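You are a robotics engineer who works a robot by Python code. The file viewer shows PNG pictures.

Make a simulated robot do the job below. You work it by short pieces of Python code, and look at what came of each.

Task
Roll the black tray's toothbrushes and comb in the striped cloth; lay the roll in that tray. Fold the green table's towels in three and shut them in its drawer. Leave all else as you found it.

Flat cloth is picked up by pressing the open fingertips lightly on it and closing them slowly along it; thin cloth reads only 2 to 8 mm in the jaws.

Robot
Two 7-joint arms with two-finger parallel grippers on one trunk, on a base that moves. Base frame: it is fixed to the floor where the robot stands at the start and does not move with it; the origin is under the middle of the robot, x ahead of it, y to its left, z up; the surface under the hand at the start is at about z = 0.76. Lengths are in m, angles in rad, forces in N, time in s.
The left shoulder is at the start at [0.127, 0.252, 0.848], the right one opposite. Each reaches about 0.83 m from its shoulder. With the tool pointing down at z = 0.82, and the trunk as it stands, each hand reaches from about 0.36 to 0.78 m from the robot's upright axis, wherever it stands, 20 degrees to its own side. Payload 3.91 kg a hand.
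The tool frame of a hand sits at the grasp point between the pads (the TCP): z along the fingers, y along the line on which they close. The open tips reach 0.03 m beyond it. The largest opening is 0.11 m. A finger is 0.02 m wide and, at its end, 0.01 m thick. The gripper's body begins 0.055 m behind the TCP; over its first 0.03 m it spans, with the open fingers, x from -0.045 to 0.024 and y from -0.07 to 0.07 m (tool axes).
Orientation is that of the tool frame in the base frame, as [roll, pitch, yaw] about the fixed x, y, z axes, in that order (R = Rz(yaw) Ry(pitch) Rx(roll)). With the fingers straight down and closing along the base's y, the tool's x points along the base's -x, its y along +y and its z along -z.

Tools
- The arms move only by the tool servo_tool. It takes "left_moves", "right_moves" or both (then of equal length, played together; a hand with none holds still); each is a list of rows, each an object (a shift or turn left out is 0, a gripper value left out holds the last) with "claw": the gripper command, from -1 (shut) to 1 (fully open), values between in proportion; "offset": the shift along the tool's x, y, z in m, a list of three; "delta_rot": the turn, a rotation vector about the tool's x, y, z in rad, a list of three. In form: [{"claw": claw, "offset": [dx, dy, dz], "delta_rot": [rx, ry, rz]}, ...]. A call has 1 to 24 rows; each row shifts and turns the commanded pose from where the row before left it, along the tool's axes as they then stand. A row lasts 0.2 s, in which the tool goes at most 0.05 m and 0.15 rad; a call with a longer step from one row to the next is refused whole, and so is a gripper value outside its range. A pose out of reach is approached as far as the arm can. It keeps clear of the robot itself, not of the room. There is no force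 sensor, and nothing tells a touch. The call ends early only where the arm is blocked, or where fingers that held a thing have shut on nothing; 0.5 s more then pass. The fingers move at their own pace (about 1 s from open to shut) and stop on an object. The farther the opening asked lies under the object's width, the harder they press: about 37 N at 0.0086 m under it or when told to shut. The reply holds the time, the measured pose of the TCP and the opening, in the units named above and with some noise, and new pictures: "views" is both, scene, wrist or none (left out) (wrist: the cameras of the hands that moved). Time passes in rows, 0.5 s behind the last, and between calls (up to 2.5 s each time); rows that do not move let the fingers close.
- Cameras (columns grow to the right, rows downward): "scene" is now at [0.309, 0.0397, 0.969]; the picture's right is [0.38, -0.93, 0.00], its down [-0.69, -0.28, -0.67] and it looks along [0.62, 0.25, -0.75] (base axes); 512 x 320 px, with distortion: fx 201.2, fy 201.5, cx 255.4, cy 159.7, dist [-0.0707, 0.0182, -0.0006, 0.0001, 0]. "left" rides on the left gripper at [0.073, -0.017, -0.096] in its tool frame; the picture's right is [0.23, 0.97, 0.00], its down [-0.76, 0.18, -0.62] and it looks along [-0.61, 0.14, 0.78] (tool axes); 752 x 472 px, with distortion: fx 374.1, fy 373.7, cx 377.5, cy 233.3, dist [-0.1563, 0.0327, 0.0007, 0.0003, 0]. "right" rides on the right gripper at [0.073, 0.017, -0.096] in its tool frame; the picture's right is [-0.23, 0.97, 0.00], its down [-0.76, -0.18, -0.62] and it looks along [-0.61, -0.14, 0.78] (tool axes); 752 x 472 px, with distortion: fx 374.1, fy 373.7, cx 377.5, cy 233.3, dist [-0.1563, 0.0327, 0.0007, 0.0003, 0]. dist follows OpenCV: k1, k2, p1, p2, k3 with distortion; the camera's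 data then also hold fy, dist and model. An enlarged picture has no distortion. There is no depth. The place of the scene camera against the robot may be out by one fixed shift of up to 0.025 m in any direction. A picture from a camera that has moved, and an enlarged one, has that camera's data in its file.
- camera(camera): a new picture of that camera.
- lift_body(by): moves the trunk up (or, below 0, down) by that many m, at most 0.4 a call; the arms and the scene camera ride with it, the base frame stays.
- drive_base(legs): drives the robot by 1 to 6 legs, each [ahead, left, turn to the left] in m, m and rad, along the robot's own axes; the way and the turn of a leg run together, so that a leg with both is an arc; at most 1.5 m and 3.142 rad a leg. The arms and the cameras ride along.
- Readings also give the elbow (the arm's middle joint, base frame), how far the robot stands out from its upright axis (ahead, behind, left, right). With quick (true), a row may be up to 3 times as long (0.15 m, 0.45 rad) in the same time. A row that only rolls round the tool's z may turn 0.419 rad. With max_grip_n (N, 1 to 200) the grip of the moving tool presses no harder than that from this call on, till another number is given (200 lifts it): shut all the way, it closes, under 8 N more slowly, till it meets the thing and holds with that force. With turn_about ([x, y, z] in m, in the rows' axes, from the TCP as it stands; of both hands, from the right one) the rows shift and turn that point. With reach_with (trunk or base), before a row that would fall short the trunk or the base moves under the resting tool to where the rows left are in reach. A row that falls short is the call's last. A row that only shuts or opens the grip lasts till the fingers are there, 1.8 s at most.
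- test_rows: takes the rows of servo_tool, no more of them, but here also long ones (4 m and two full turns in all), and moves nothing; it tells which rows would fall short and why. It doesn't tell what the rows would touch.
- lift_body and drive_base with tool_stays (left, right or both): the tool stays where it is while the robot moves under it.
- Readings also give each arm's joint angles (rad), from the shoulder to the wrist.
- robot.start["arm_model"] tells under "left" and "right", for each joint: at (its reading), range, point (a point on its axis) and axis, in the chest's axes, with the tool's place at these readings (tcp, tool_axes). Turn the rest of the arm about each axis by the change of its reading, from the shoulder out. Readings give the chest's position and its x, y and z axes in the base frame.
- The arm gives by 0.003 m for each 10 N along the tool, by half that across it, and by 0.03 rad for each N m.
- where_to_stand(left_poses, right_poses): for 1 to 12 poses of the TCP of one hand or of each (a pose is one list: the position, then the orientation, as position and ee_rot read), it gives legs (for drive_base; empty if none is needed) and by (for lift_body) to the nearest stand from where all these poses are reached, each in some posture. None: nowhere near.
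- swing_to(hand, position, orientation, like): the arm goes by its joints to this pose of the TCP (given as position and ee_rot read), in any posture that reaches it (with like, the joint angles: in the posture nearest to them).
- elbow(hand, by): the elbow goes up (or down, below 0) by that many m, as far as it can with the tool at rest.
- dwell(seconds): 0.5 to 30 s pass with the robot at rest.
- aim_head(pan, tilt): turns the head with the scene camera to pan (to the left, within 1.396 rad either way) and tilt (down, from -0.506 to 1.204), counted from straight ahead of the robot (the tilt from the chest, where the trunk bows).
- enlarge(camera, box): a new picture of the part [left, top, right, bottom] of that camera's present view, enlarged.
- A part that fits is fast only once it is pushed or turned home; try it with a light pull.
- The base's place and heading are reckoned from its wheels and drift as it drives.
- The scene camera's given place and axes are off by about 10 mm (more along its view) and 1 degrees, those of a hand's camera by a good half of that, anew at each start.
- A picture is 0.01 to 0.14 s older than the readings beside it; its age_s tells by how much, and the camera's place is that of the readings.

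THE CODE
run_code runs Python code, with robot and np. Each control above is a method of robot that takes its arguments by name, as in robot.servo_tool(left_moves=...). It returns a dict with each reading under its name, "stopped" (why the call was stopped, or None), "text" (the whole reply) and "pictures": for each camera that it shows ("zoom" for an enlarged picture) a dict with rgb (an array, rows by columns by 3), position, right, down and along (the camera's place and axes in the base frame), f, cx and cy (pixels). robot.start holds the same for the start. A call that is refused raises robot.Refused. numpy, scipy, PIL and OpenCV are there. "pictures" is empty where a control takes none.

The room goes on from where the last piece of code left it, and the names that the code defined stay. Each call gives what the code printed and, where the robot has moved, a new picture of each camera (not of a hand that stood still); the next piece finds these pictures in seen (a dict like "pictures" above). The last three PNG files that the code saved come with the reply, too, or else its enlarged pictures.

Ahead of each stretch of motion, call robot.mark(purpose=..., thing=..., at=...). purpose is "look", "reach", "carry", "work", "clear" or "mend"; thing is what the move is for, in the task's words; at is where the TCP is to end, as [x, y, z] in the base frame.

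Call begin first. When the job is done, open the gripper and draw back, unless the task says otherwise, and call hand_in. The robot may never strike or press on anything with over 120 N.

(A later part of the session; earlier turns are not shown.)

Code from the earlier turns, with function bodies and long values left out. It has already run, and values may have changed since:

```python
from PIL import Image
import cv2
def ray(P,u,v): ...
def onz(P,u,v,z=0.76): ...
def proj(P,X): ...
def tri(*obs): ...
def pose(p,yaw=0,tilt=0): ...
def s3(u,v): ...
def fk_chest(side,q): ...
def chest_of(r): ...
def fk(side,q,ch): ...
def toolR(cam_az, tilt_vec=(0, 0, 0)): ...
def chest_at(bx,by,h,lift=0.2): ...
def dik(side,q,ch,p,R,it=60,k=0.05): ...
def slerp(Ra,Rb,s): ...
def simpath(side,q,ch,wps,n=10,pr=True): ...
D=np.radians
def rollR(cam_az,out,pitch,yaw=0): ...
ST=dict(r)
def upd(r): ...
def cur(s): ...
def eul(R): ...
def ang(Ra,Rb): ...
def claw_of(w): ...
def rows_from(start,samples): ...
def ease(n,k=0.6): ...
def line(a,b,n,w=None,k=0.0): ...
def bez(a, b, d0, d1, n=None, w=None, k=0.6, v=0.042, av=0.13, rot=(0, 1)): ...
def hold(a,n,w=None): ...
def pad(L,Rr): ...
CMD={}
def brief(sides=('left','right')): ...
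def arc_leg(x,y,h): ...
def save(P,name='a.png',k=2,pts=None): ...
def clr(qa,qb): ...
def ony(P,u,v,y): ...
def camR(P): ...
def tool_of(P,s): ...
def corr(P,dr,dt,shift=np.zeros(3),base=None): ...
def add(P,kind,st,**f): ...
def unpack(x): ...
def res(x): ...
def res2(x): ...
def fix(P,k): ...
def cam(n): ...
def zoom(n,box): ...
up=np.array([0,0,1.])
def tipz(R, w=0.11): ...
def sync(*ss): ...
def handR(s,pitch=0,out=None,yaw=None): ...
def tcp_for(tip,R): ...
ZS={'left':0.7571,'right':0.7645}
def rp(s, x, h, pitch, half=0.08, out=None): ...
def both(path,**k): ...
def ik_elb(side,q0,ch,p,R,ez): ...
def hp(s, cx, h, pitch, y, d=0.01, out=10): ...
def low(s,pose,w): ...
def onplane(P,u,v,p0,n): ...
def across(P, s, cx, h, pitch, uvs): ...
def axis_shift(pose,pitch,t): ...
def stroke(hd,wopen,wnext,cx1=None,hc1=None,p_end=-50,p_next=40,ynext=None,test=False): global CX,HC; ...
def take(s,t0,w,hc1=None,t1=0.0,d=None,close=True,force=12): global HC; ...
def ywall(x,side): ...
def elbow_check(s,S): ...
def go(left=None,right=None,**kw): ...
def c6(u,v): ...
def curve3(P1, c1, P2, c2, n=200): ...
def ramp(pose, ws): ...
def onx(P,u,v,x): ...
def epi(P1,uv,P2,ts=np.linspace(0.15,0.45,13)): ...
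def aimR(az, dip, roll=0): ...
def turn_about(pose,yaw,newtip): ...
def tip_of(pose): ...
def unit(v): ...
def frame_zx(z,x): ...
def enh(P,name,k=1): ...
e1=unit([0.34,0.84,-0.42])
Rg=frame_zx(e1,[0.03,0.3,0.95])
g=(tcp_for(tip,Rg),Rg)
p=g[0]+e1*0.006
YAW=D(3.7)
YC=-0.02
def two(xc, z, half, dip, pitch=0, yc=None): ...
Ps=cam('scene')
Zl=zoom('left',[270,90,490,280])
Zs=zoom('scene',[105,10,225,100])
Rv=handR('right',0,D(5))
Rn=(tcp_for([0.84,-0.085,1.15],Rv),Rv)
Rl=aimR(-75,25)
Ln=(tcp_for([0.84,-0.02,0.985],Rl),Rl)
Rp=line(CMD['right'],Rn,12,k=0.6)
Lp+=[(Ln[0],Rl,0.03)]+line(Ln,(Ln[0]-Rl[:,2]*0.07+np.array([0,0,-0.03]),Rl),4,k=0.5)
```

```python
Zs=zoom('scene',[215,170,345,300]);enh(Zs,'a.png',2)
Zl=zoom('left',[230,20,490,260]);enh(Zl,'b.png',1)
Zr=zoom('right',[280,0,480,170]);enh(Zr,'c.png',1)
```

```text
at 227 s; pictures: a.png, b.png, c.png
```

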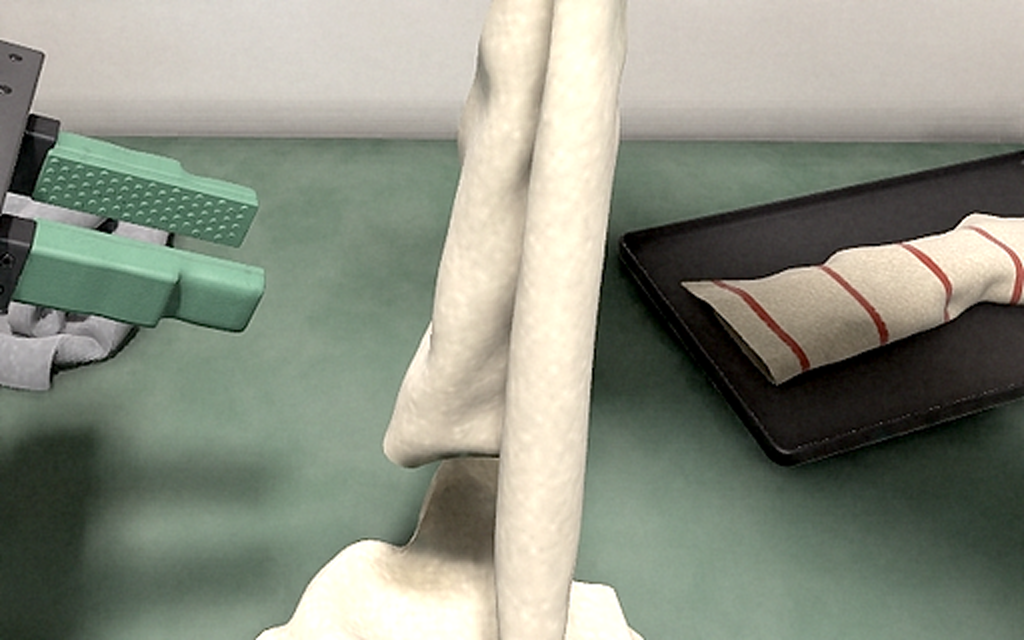

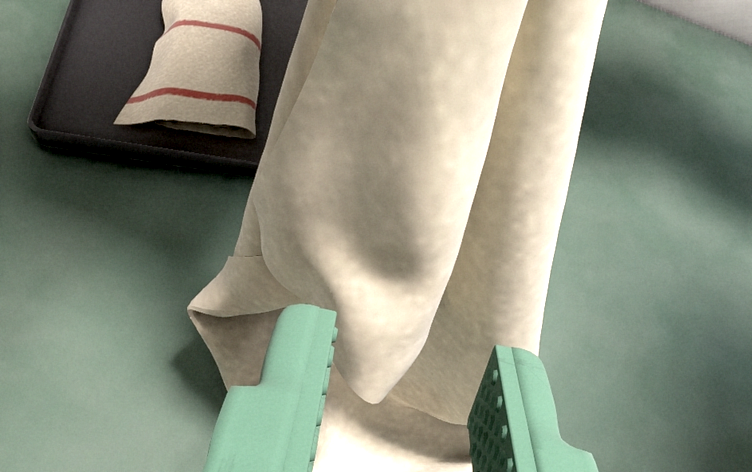

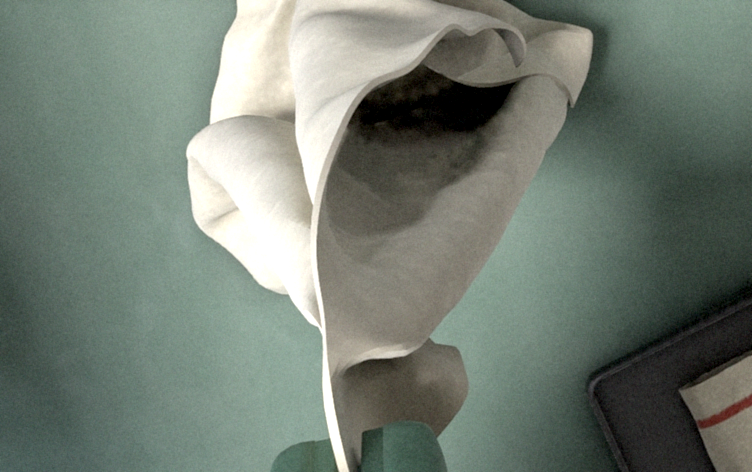

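```python
def draw_epi(P1,uvs,P2,ts,name,k=1):
    im=P2['rgb'].astype(np.float32);lo,hi=np.percentile(im,1),np.percentile(im,99.5);im=(np.clip((im-lo)/(hi-lo),0,1)*255).astype(np.uint8)
    im=cv2.resize(im,None,fx=k,fy=k,interpolation=cv2.INTER_CUBIC)
    cols=[(255,0,0),(0,0,255),(255,0,255),(0,160,0),(255,128,0),(0,200,200)]
    for uv,col in zip(uvs,cols):
        X,U=epi(P1,uv,P2,ts);U=(U+.5)*k
        cv2.polylines(im,[U.astype(np.int32)],False,col,1)
        for x,u in list(zip(X,U))[::2]: cv2.putText(im,'%.2f'%x[2],(int(u[0])+2,int(u[1])),0,0.35,col,1)
    Image.fromarray(im).save(name)
draw_epi(Zr,[(520,65),(450,30),(400,75),(573,105)],Zl,np.linspace(0.2,0.55,15),'a.png',2)
draw_epi(Zl,[(372,402),(262,260),(258,200),(228,256)],Zr,np.linspace(0.15,0.4,11),'b.png',2)
print(tri((Zl,372,402),(Zs,198,230)))
```

```text
(array([ 0.8346, -0.0105,  0.8757]), [0.0026, 0.0026])
at 227 s; pictures: a.png, b.png
```

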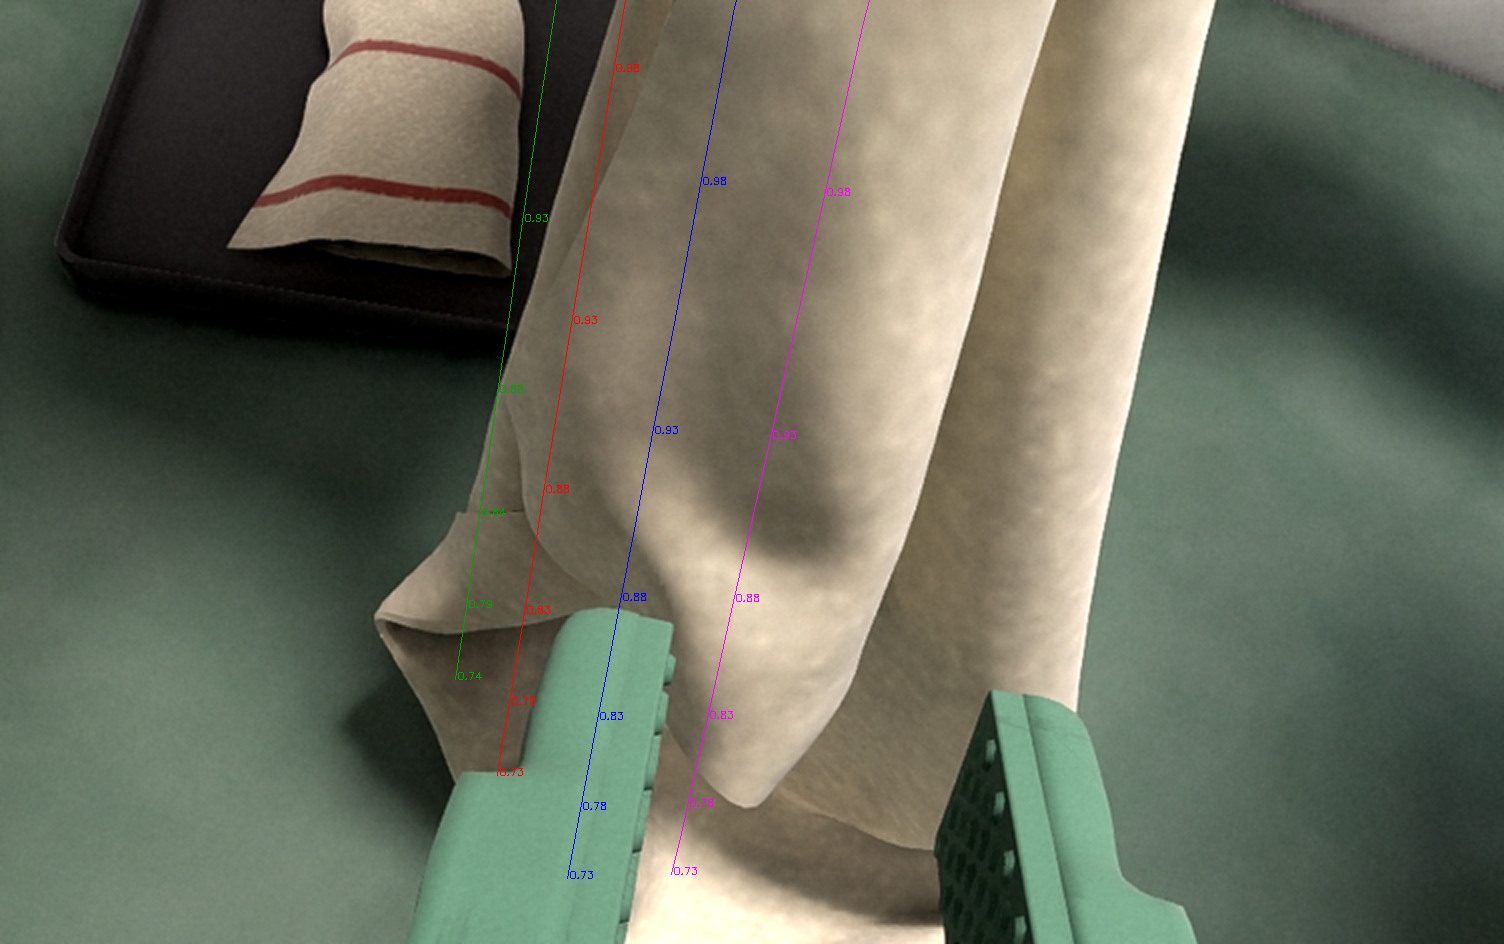

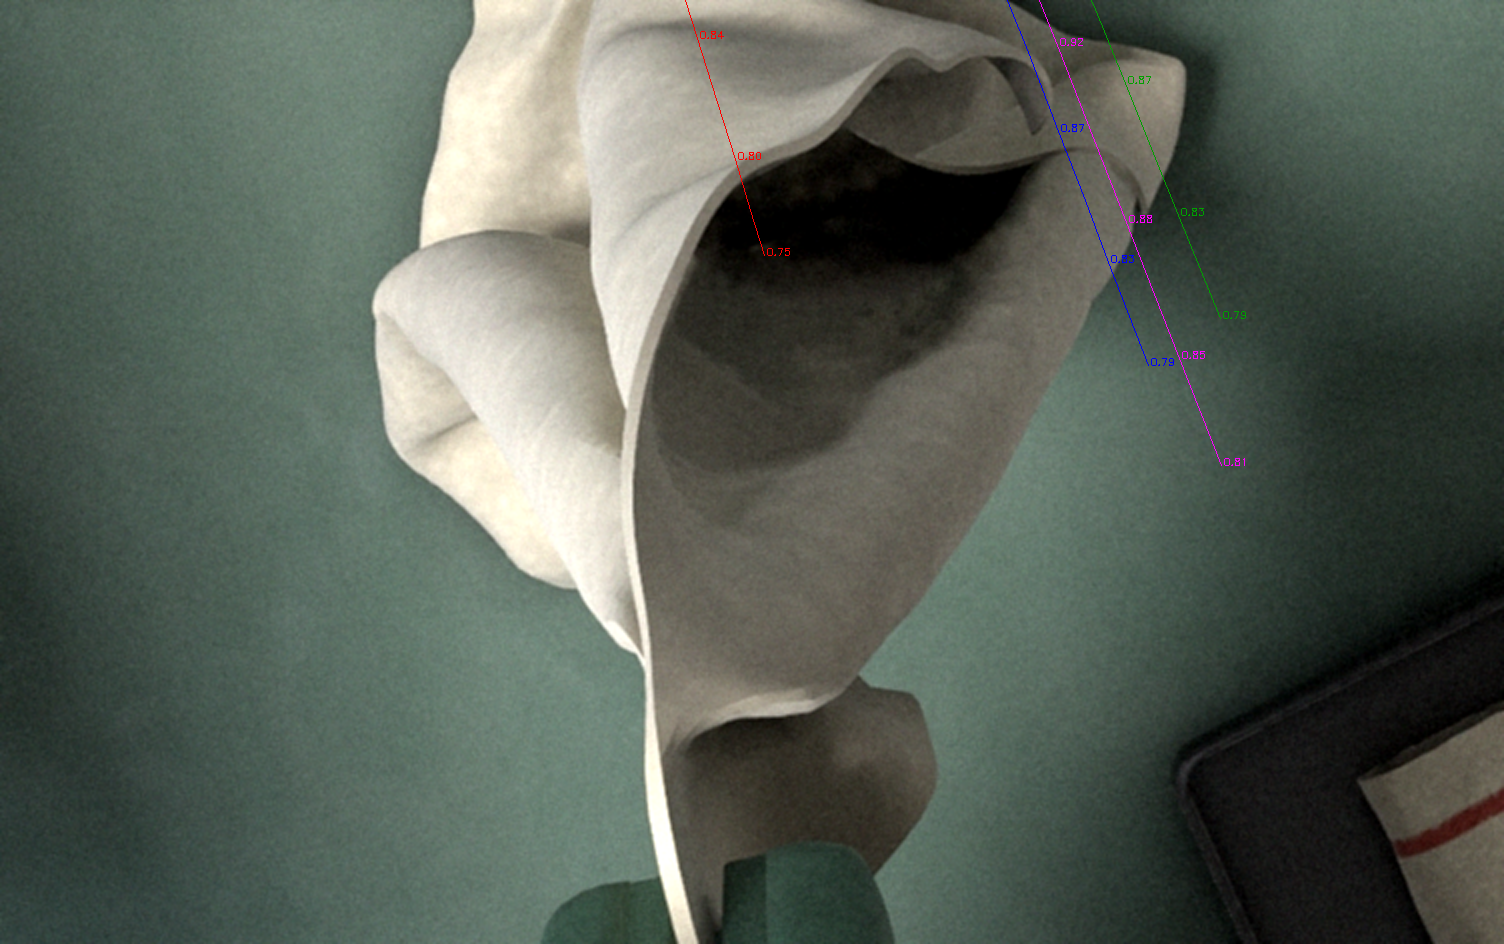

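```python
robot.mark(purpose='mend',thing='cream towel, corner',at=[0.82,0.06,1.0])
Rv=aimR(5,62,180);Rn=(tcp_for([0.87,-0.07,1.23],Rv),Rv)
Rp=bez(CMD['right'],Rn,up*0.04,-up*0.02,n=20,k=0.8,rot=(0.1,1))
Rl=aimR(-75,20);Ln=(tcp_for([0.81,0.085,1.0],Rl),Rl)
Lp=line(CMD['left'],Ln,10,k=0.6)
if go(Lp,Rp,test=True): go(Lp,Rp)
```

```text
left wall clearance 0.030 end q [ 1.66  0.89 -0.88  1.92 -1.15  0.87 -0.6 ] elbow [0.54 0.48 0.97]
right wall clearance 0.219 end q [ 2.84  0.2  -1.49  1.1  -1.44  1.77 -2.25] elbow [ 0.63 -0.31  1.27]
every row is in reach
t 231.4
  l [0.8029 0.112  1.0103] z [ 0.24 -0.91 -0.35] open 0.0299 q [ 1.66  0.89 -0.87  1.92 -1.16  0.88 -0.59] elb [0.54 0.48 0.97]
  r [ 0.8561 -0.071   1.2562] z [ 0.47  0.04 -0.88] open 0.0020 q [ 2.84  0.2  -1.49  1.1  -1.43  1.76 -2.25] elb [ 0.63 -0.31  1.27]
   lag l [ 0.0002 -0.0002  0.    ] 0.006
   lag r [ 0.0001  0.0002 -0.0003] 0.002
at 231 s; pictures: scene, right, left
```

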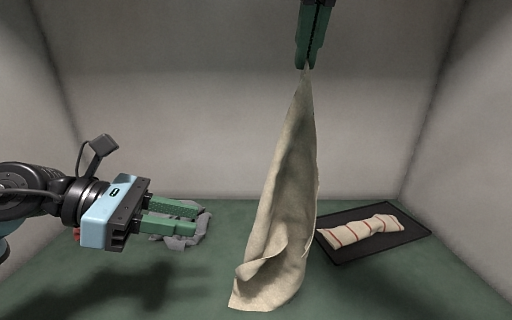

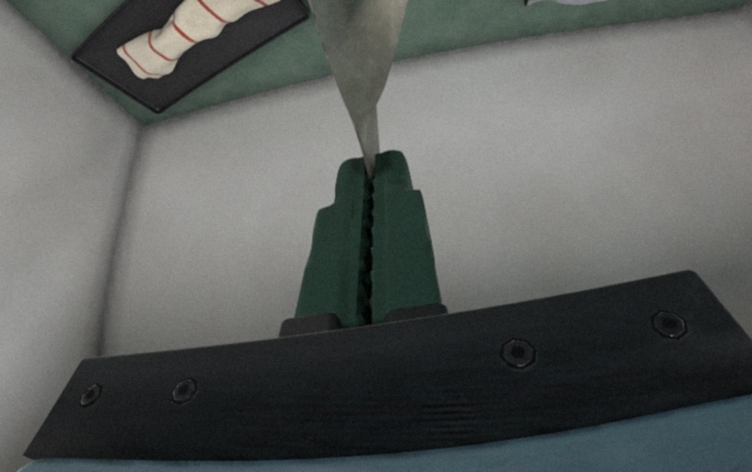

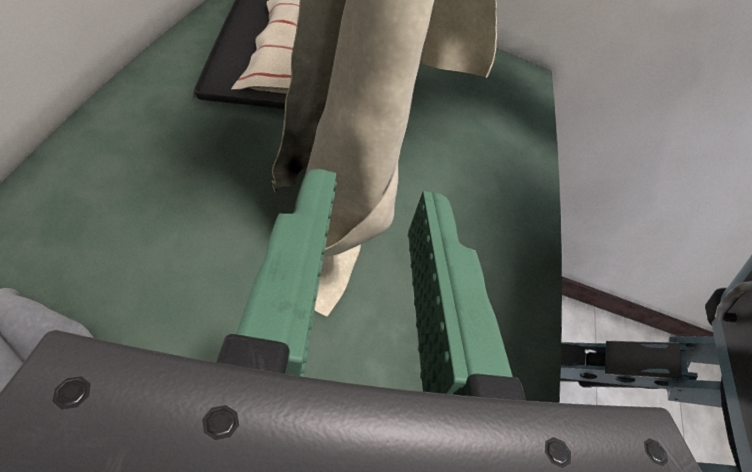

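```python
Zs=zoom('scene',[215,50,375,320]);enh(Zs,'a.png',2)
Zl=zoom('left',[260,0,540,200]);enh(Zl,'b.png',1)
Zs2=zoom('scene',[265,140,361,220]);enh(Zs2,'c.png',2)
```

```text
at 234 s; pictures: a.png, b.png, c.png
```

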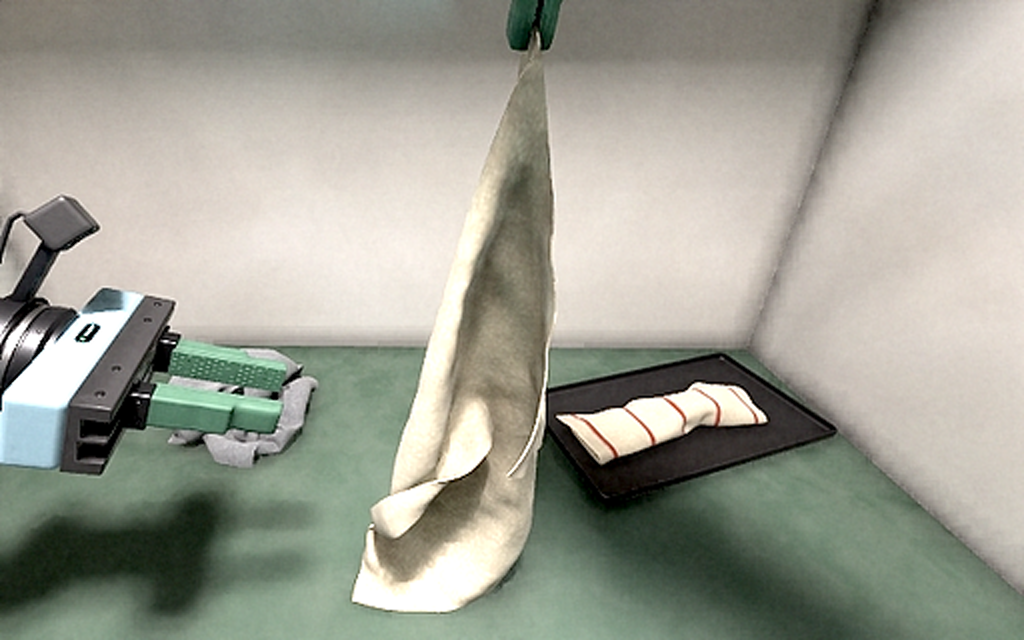

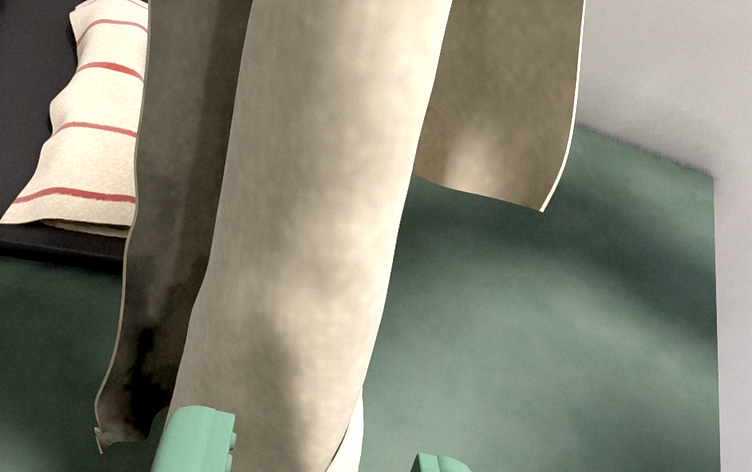

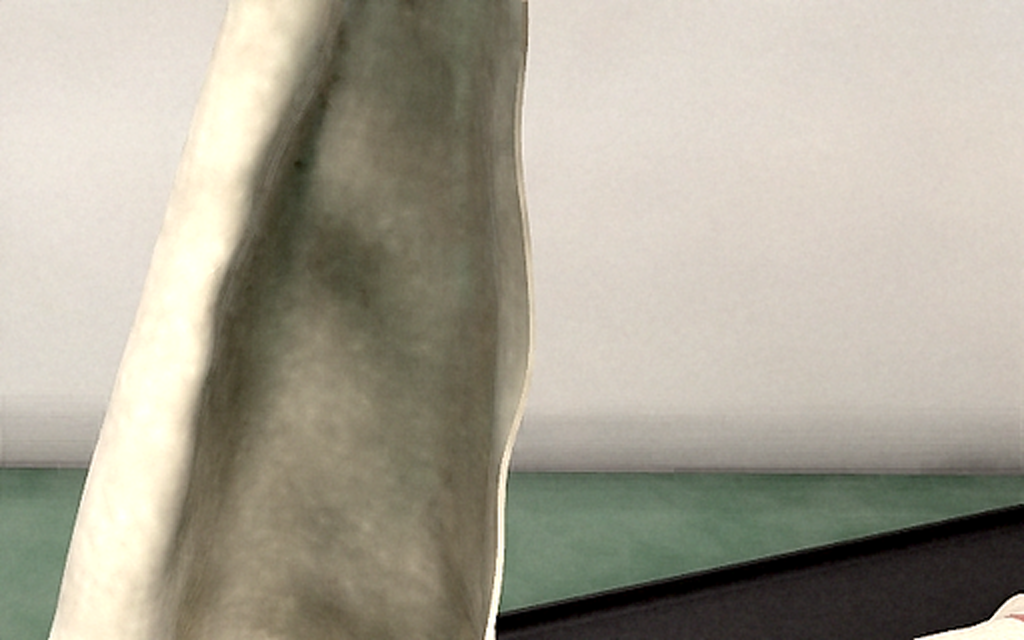

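```python
Zs2=zoom('scene',[270,205,350,275]);enh(Zs2,'a.png',2)
Bt=tri((Zs,254,238),(Zl,542,210));print(Bt)
print('up');curve3(Zl,[(560,170),(574,120),(580,60),(584,5)],Zs,[(254,238),(262,228),(268,212),(272,195),(275,165),(277,140)])
print(tip_of(cur('right')))
draw_epi(Zl,[(542,210),(500,198),(460,190),(415,176)],Zs2,np.linspace(0.25,0.45,9),'a.png',2)
```

```text
(array([ 0.783 , -0.0707,  0.9715]), [0.0016, 0.0016])
up
(560, 170) (array([ 0.7824, -0.0744,  0.9819]), [0.0, 0.0])
(574, 120) (array([ 0.7849, -0.0806,  0.9937]), [0.0001, 0.0001])
(580, 60) (array([ 0.7908, -0.0853,  1.007 ]), [0.0001, 0.0001])
(584, 5) (array([ 0.7962, -0.0884,  1.0186]), [0.0001, 0.0001])
[ 0.8701 -0.0698  1.2297]
at 234 s; pictures: a.png
```

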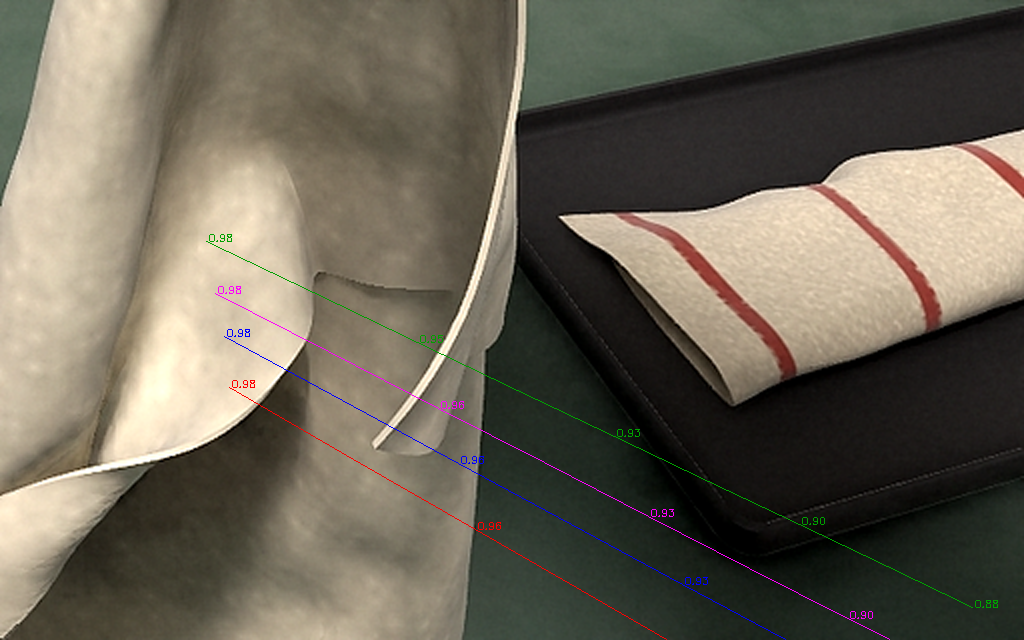

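```python
curve3(Zl,[(520,203),(500,198),(460,190),(415,176)],Zs2,[(187,223),(205,228),(217,225),(226,205),(238,180),(250,168)])
e1=unit([0.76,-0.50,-0.40]);Rg=frame_zx(e1,[0.1,-0.35,0.92]);tip=Bt[0]+np.array([0.0225,-0.0145,0.004])
g=(tcp_for(tip,Rg),Rg);a=(g[0]-e1*0.05,Rg)
robot.mark(purpose='reach',thing='cream towel, second corner',at=list(g[0]))
Lp=bez(CMD['left'],a,np.array([-0.05,-0.02,0.01]),-e1*0.03,n=8,w=0.04,k=0.3)+line(a,g,4,k=0.4)
print(tip)
if go(Lp,test=True): go(Lp)
Zl=zoom('left',[250,80,500,300]);enh(Zl,'a.png')
```

```text
(520, 203) (array([ 0.7888, -0.0754,  0.9665]), [0.0, 0.0])
(500, 198) (array([ 0.7951, -0.0844,  0.9601]), [0.0, 0.0])
(460, 190) (array([ 0.8087, -0.0902,  0.9537]), [0.0, 0.0])
(415, 176) (array([ 0.8257, -0.098 ,  0.9472]), [0.0, 0.0])
[ 0.8055 -0.0852  0.9755]
left wall clearance 0.018 end q [ 1.9   0.35 -1.31  2.18 -2.7   1.32  0.89] elbow [0.65 0.32 0.98]
TOO NEAR THE WALL
at 234 s; pictures: a.png
```

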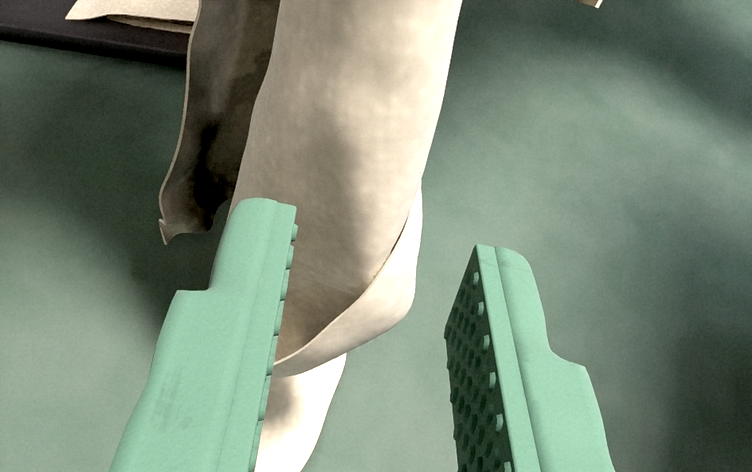

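```python
e1=unit([0.72,-0.54,-0.43]);Rg=frame_zx(e1,[0.1,-0.4,0.9]);tip=np.array([0.803,-0.087,0.972])
g=(tcp_for(tip,Rg),Rg);a=(g[0]-e1*0.05,Rg)
Lp=bez(CMD['left'],a,np.array([-0.015,-0.05,0.0]),-e1*0.03,n=8,w=0.04,k=0.3,rot=(0.15,1))+line(a,g,4,k=0.4)
if go(Lp,test=True): go(Lp)
Zl=zoom('left',[250,80,500,300]);enh(Zl,'a.png')
```

```text
left wall clearance 0.035 end q [ 1.91  0.37 -1.3   2.17 -2.63  1.25  0.81] elbow [0.65 0.33 0.99]
every row is in reach
t 236.3
  l [ 0.7817 -0.0711  0.9844] z [ 0.72 -0.54 -0.43] open 0.0398 q [ 1.88  0.36 -1.27  2.17 -2.63  1.27  0.78] elb [0.65 0.33 0.98]
   lag l [ 0.0004 -0.0003 -0.0005] 0.005
at 236 s; pictures: scene, left, a.png
```

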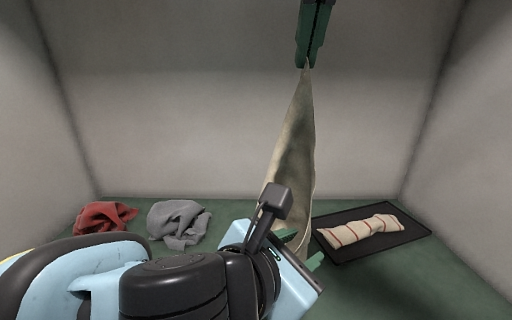

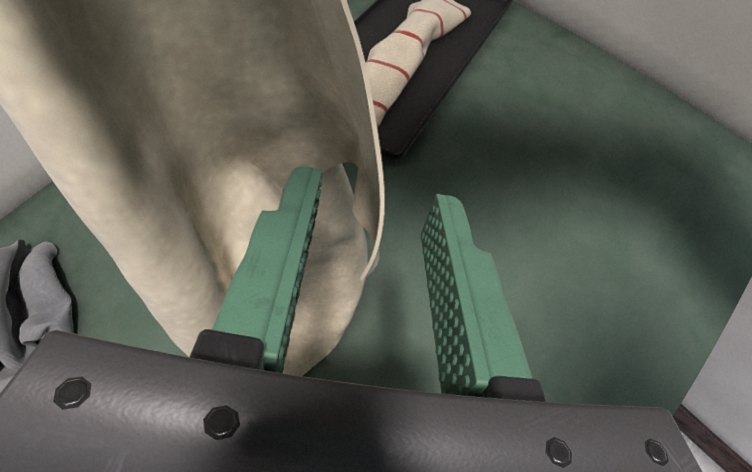

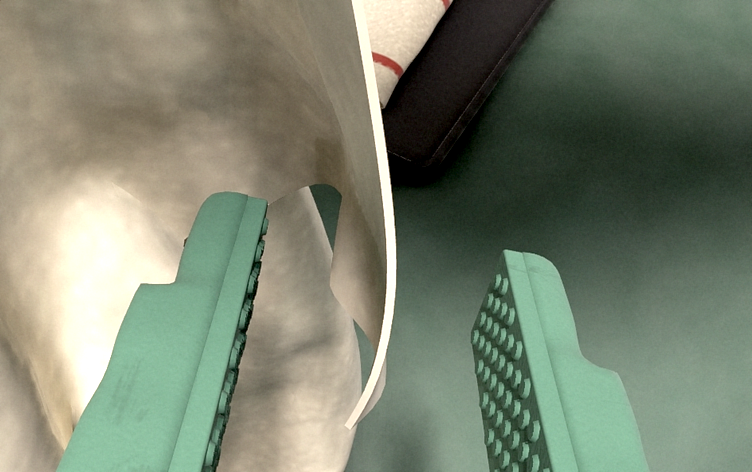

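```python
go(left=[(g[0],Rg,0.0)],max_grip_n=200)
if ST['left_opening']>0.0008:
    robot.mark(purpose='work',thing='cream towel, spreading',at=[0.80,0.13,1.26])
    T=two(0.80,1.24,0.128,58,pitch=-15)
    Lp=bez(CMD['left'],T['left'],np.array([0,0.08,0.06]),np.array([0.0,0.0,-0.08]),n=18)
    Rp=bez(CMD['right'],T['right'],np.array([0,-0.02,0.0]),np.array([0.02,0,0]),n=18)
    print([round(float(np.linalg.norm(tip_of(a)-tip_of(b))),3) for a,b in zip(Lp,Rp)])
    if go(Lp,Rp,test=True): go(Lp,Rp)
```

```text
t 237.1
  l [ 0.7815 -0.0709  0.9845] z [ 0.72 -0.54 -0.43] open 0.0020 q [ 1.88  0.36 -1.27  2.17 -2.63  1.27  0.78] elb [0.65 0.33 0.98]
   lag l [ 0.0002 -0.0001 -0.0004] 0.006
[0.261, 0.253, 0.245, 0.236, 0.227, 0.22, 0.215, 0.213, 0.213, 0.216, 0.222, 0.228, 0.236, 0.243, 0.249, 0.254, 0.256, 0.256]
left wall clearance 0.086 end q [ 2.55  0.53 -0.99  1.37 -1.22  1.77 -0.53] elbow [0.6  0.38 1.19]
right wall clearance 0.088 end q [ 2.75  0.63 -1.31  1.33 -1.    1.66 -0.67] elbow [ 0.62 -0.44  1.22]
every row is in reach
t 241.4
  l [0.7834 0.1227 1.2607] z [ 0.25 -0.51 -0.82] open 0.0020 q [ 2.53  0.51 -0.95  1.37 -1.25  1.8  -0.52] elb [0.61 0.38 1.18]
  r [ 0.8029 -0.1631  1.2683] z [ 0.18  0.54 -0.82] open 0.0020 q [ 2.77  0.63 -1.35  1.33 -0.98  1.64 -0.69] elb [ 0.61 -0.44  1.23]
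   lag l [-0.0007 -0.0005  0.    ] 0.005
   lag r [0.0002 0.0009 0.0002] 0.007
at 241 s; pictures: scene, right, left
```

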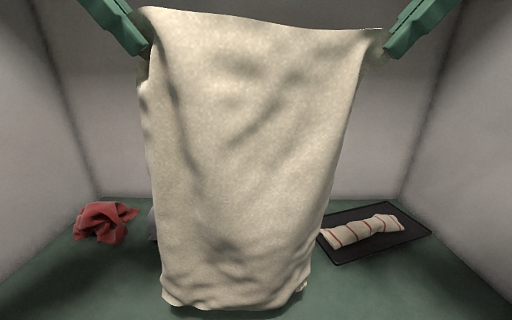

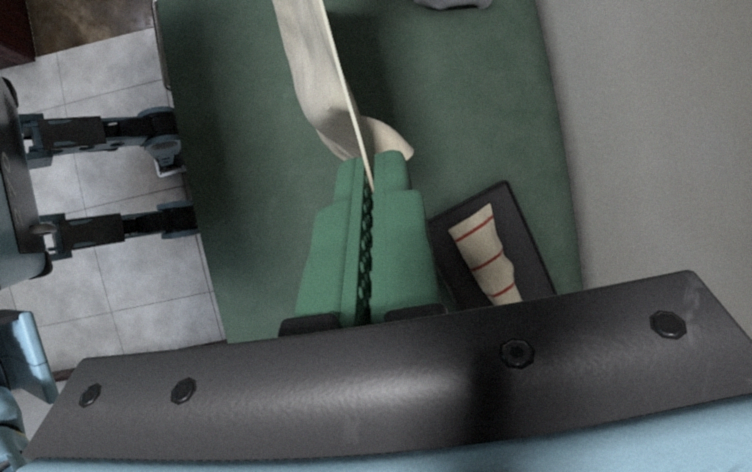

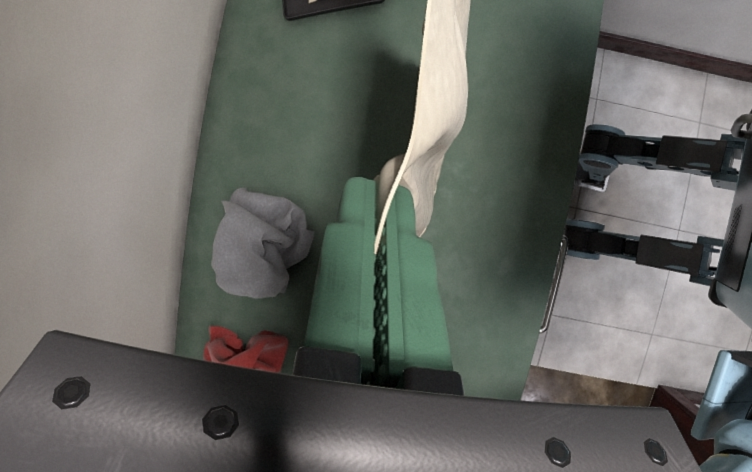

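```python
Ps=cam('scene')
for n,uv in dict(bl=(163,299),bm=(235,309),br=(303,290),tl=(140,8),tm=(270,26),tr=(385,29),ml=(148,160),mr=(340,150)).items(): print(n,onx(Ps,*uv,0.80))
Zs=zoom('scene',[145,235,325,320]);enh(Zs,'a.png',2)
Zr=zoom('right',[290,80,450,220]);enh(Zr,'b.png')
Zt=zoom('scene',[330,0,430,80]);enh(Zt,'c.png')
```

```text
bl [0.8    0.1747 0.8026]
bm [0.8    0.0278 0.7898]
br [ 0.8    -0.0983  0.8645]
tl [0.8    0.1085 1.2806]
tm [ 0.8   -0.022  1.263]
tr [ 0.8    -0.1344  1.263 ]
ml [0.8    0.133  1.1129]
mr [ 0.8    -0.1115  1.1353]
at 244 s; pictures: a.png, b.png, c.png
```

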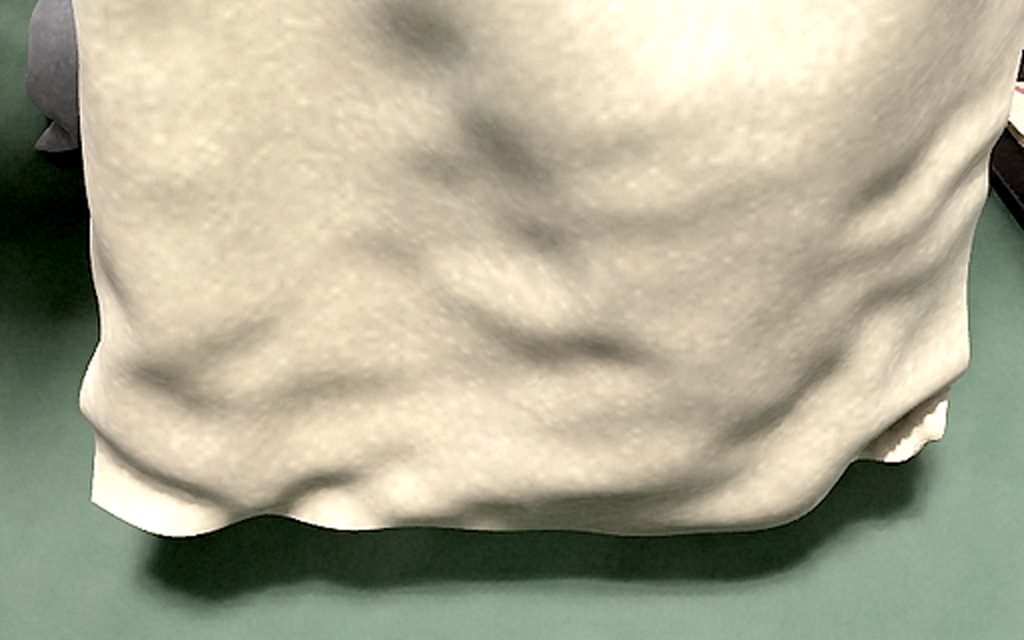

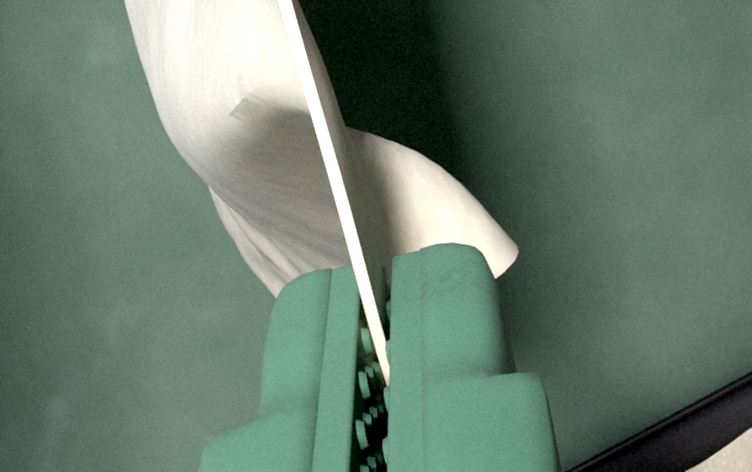

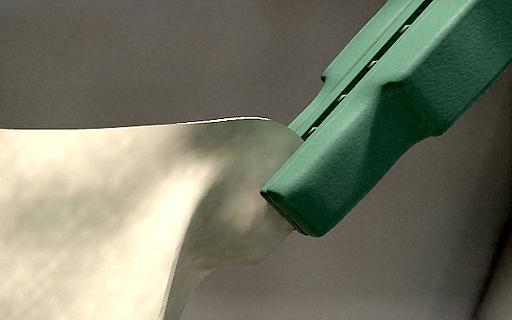

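```python
def path2(keys,ns,k=0.0,yc=None,ws=None):
    # keys: (x,z,half,dip,pitch); smooth curve through them
    from scipy.interpolate import PchipInterpolator
    t=np.r_[0,np.cumsum(ns)];f=PchipInterpolator(t,np.array(keys,float));o={'left':[],'right':[]}
    for u in ease(int(t[-1]),k)*t[-1]:
        T=two(*f(u),yc=yc)
        for s in o:o[s].append(T[s]+(ws,))
    return o
robot.mark(purpose='work',thing='cream towel, laying flat',at=list(two(0.575,0.89,0.136,76,15)['right'][0]))
A1=path2([(0.80,1.24,0.128,58,-15),(0.955,1.245,0.132,64,-42)],[7],k=0.8)
A2=path2([(0.955,1.245,0.132,64,-42),(0.87,1.175,0.134,68,-28),(0.72,1.035,0.136,74,-5),(0.575,0.89,0.136,76,20)],[4,7,7],k=0.5)
go(A1['left']+A2['left'],A1['right']+A2['right'],test=True)
```

```text
left wall clearance 0.038 end q [ 2.02  0.87 -1.31  2.37 -1.15  1.51 -0.01] elbow [0.57 0.47 1.03]
right wall clearance 0.021 end q [ 2.28  0.89 -1.56  2.36 -1.06  1.38 -0.09] elbow [ 0.62 -0.51  1.08]
TOO NEAR THE WALL
at 244 s; pictures: none, as the robot has not moved
```

```python
YC=-0.015
A1=path2([(0.80,1.24,0.128,58,-15),(0.96,1.245,0.132,64,-42)],[8],k=0.9)
A2=path2([(0.96,1.245,0.132,64,-42),(0.875,1.175,0.134,68,-28),(0.72,1.03,0.136,74,-5)],[5,8],k=0.6)
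Lp=A1['left']+hold(A1['left'][-1],2)+A2['left'];Rp=A1['right']+hold(A1['right'][-1],2)+A2['right']
if go(Lp,Rp,test=True): go(Lp,Rp)
r=upd(robot.aim_head(pan=0.0,tilt=0.95))
```

```text
left wall clearance 0.068 end q [ 2.3   0.75 -1.16  2.02 -1.25  1.69 -0.22] elbow [0.59 0.44 1.11]
right wall clearance 0.041 end q [ 2.52  0.81 -1.4   2.   -1.14  1.55 -0.31] elbow [ 0.62 -0.49  1.15]
every row is in reach
t 248.7
  l [0.708  0.1289 1.0539] z [ 0.1  -0.27 -0.96] open 0.0020 q [ 2.25  0.74 -1.1   2.02 -1.27  1.72 -0.21] elb [0.59 0.44 1.1 ]
  r [ 0.7266 -0.1589  1.0625] z [ 0.07  0.28 -0.96] open 0.0020 q [ 2.62  0.82 -1.53  2.   -1.1   1.48 -0.34] elb [ 0.61 -0.49  1.17]
   lag l [-0.0002  0.0001 -0.0009] 0.003
   lag r [-0.0002  0.0002  0.0003] 0.003
at 250 s; pictures: scene, right, left
```

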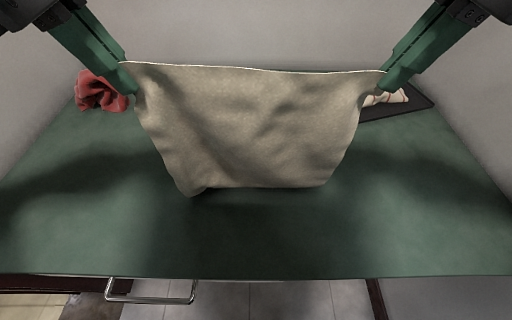

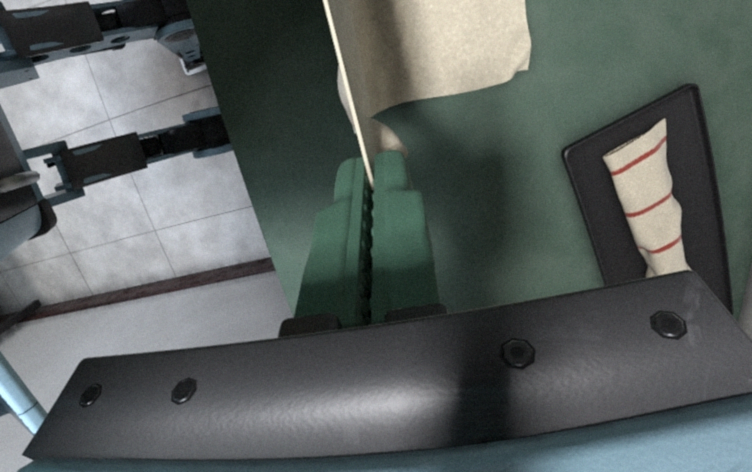

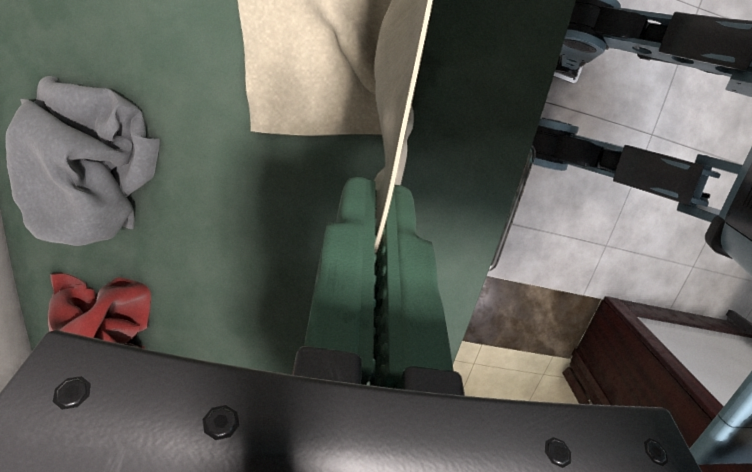

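```python
Ll=cam('left');Rr=cam('right');Ps=cam('scene')
print('FL',onz(Ll,251,131,0.759),onz(Ll,238,0,0.759),onz(Ll,378,135,0.759))
print('FR',onz(Rr,527,68,0.766),onz(Rr,525,0,0.766),onz(Rr,400,103,0.766))
print('bend',onz(Ps,190,197,0.775),onz(Ps,260,187,0.775),onz(Ps,322,184,0.775))
Zr=zoom('right',[330,0,570,170]);enh(Zr,'a.png');Zl=zoom('left',[210,0,450,170]);enh(Zl,'b.png')
```

```text
FL [0.8481 0.1602 0.759 ] [0.8882 0.0337 0.759 ] [0.7152 0.128  0.759 ]
FR [ 0.8978 -0.1218  0.766 ] [ 0.9009 -0.0536  0.766 ] [ 0.7593 -0.1398  0.766 ]
bend [0.7011 0.1197 0.775 ] [ 0.7351 -0.0236  0.775 ] [ 0.7514 -0.1577  0.775 ]
at 250 s; pictures: a.png, b.png
```

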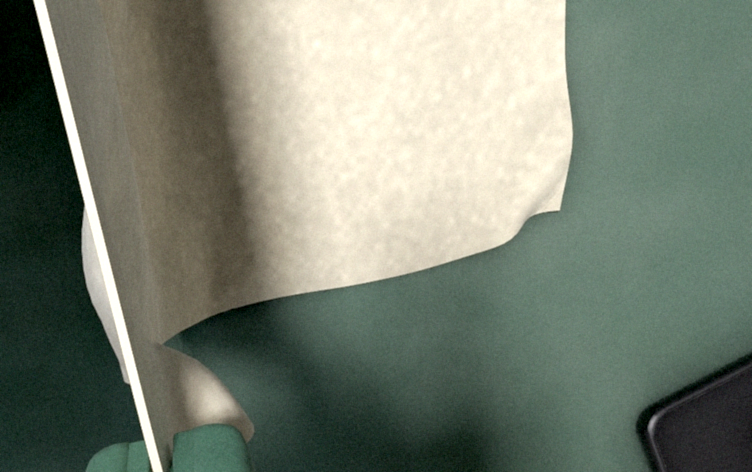

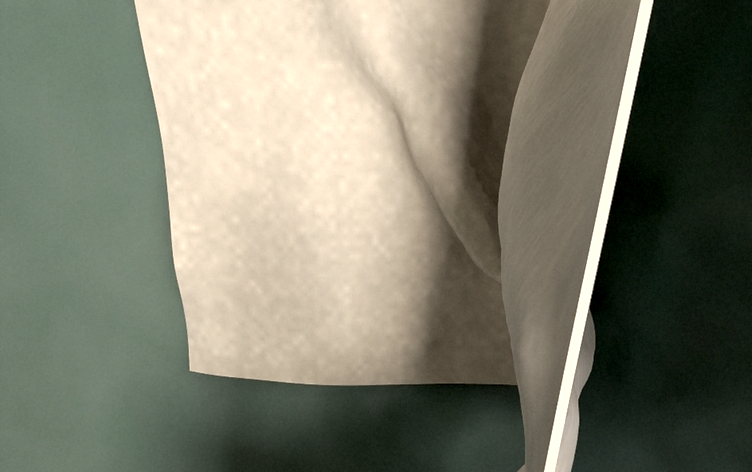

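```python
r=upd(robot.drive_base(legs=[arc_leg(0.215,-0.04,D(5))],tool_stays='both'));print(r['stopped'],ST['robot x, y, heading']);sync();brief()
FE=np.array([0.873,0.019]);YAW=D(10)
def tw(u,h,half,dip,pitch,v=0):
    # u: distance from the far edge toward the robot along the towel's axis
    c=FE-u*np.array([np.cos(YAW),np.sin(YAW)])+v*np.array([-np.sin(YAW),np.cos(YAW)]);return two(c[0],0.761+h,half,dip,pitch,yc=c[1])
def pathT(keys,ns,k=0.0,ws=None):
    from scipy.interpolate import PchipInterpolator
    t=np.r_[0,np.cumsum(ns)];f=PchipInterpolator(t,np.array(keys,float));o={'left':[],'right':[]}
    for u in ease(int(t[-1]),k)*t[-1]:
        T=tw(*f(u))
        for s in o:o[s].append(T[s]+(ws,))
    return o
T=tw(0.21,0.24,0.136,75,2)
A=pathT([(0.21,0.24,0.136,75,2),(0.29,0.19,0.137,77,14),(0.355,0.125,0.137,78,25)],[4,4],k=0.3)
Lp=line(CMD['left'],T['left'],4)+A['left'];Rp=line(CMD['right'],T['right'],4)+A['right']
if go(Lp,Rp,test=True): go(Lp,Rp)
```

```text
None [0.2195, -0.0366, 0.086]
  l [0.7073 0.1283 1.0547] z [ 0.1  -0.27 -0.96] open 0.0020 q [ 2.26  0.62 -1.16  1.76 -1.34  1.73 -0.39] elb [0.54 0.41 1.1 ]
  r [ 0.7263 -0.1597  1.0625] z [ 0.06  0.28 -0.96] open 0.0020 q [ 2.57  0.78 -1.54  1.8  -1.14  1.52 -0.48] elb [ 0.57 -0.47  1.16]
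left wall clearance 0.054 end q [ 2.01  0.76 -1.34  2.31 -1.13  1.49  0.12] elbow [0.52 0.45 1.03]
right wall clearance 0.029 end q [ 2.31  0.9  -1.66  2.23 -0.98  1.49 -0.32] elbow [ 0.57 -0.51  1.09]
every row is in reach
t 255.1
  l [0.5103 0.1005 0.9083] z [-0.37 -0.28 -0.89] open 0.0020 q [ 1.96  0.75 -1.28  2.31 -1.15  1.53  0.14] elb [0.52 0.45 1.01]
  r [ 0.5598 -0.1816  0.9163] z [-0.44  0.14 -0.89] open 0.0020 q [ 2.34  0.9  -1.69  2.23 -0.97  1.47 -0.33] elb [ 0.56 -0.51  1.09]
   lag l [-0.0004 -0.0001 -0.0004] 0.002
   lag r [-0.0007 -0.      0.0002] 0.004
at 255 s; pictures: scene, right, left
```

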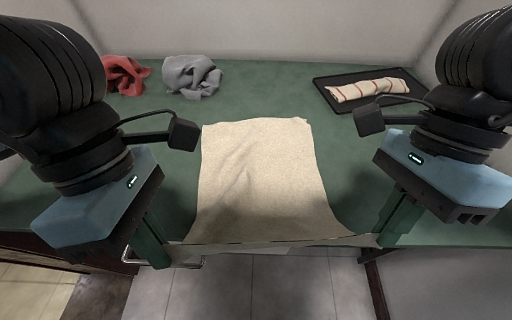

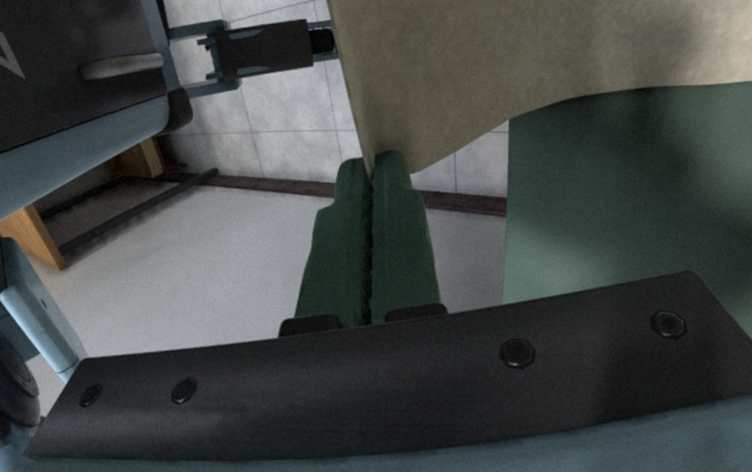

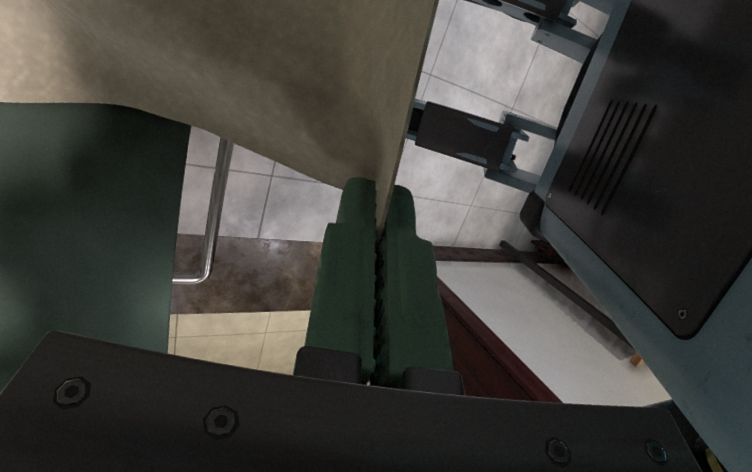

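```python
Ps=cam('scene');Ll=cam('left');Rr=cam('right')
Zs=zoom('scene',[170,105,370,260]);save(Zs,'a.png',2)
FL=onz(Ps,201.5,125,0.763);FR=onz(Ps,307,117.5,0.763);print(FL,FR,np.linalg.norm(FL-FR))
print('R side');curve3(Rr,[(700,84),(620,91),(560,102),(510,119),(460,148),(415,174)],Ps,[(314,160),(320,180),(326,203),(334,218),(345,228),(360,235),(378,245)])
print('L side');curve3(Ll,[(20,102),(110,104),(190,125),(270,157),(340,188)],Ps,[(199,180),(196,205),(194,222),(188,235),(178,248),(170,262)])
print(tip_of(cur('left')),tip_of(cur('right')))
```

```text
[0.8516 0.1633 0.763 ] [ 0.9122 -0.1277  0.763 ] 0.2972432492001308
R side
(700, 84) (array([ 0.6791, -0.1586,  0.7417]), [0.0001, 0.0001])
(620, 91) (array([ 0.6346, -0.1641,  0.7581]), [0.0, 0.0])
(560, 102) (array([ 0.6031, -0.1675,  0.7873]), [0.0002, 0.0002])
(510, 119) (array([ 0.5817, -0.1718,  0.8163]), [0.0, 0.0])
(460, 148) (array([ 0.5642, -0.1802,  0.8423]), [0.0002, 0.0002])
(415, 174) (array([ 0.5492, -0.188 ,  0.8612]), [0.0001, 0.0001])
L side
(20, 102) (array([0.6232, 0.1   , 0.8232]), [0.0001, 0.0001])
(110, 104) (array([0.5901, 0.0869, 0.8519]), [0.0, 0.0])
(190, 125) (array([0.5611, 0.0953, 0.819 ]), [0.0001, 0.0001])
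(270, 157) (array([0.5306, 0.0945, 0.8446]), [0.0, 0.0])
(340, 188) (array([0.5057, 0.095 , 0.8642]), [0.0, 0.0])
[0.4991 0.0922 0.8817] [ 0.5465 -0.1775  0.8897]
at 256 s; pictures: a.png
```

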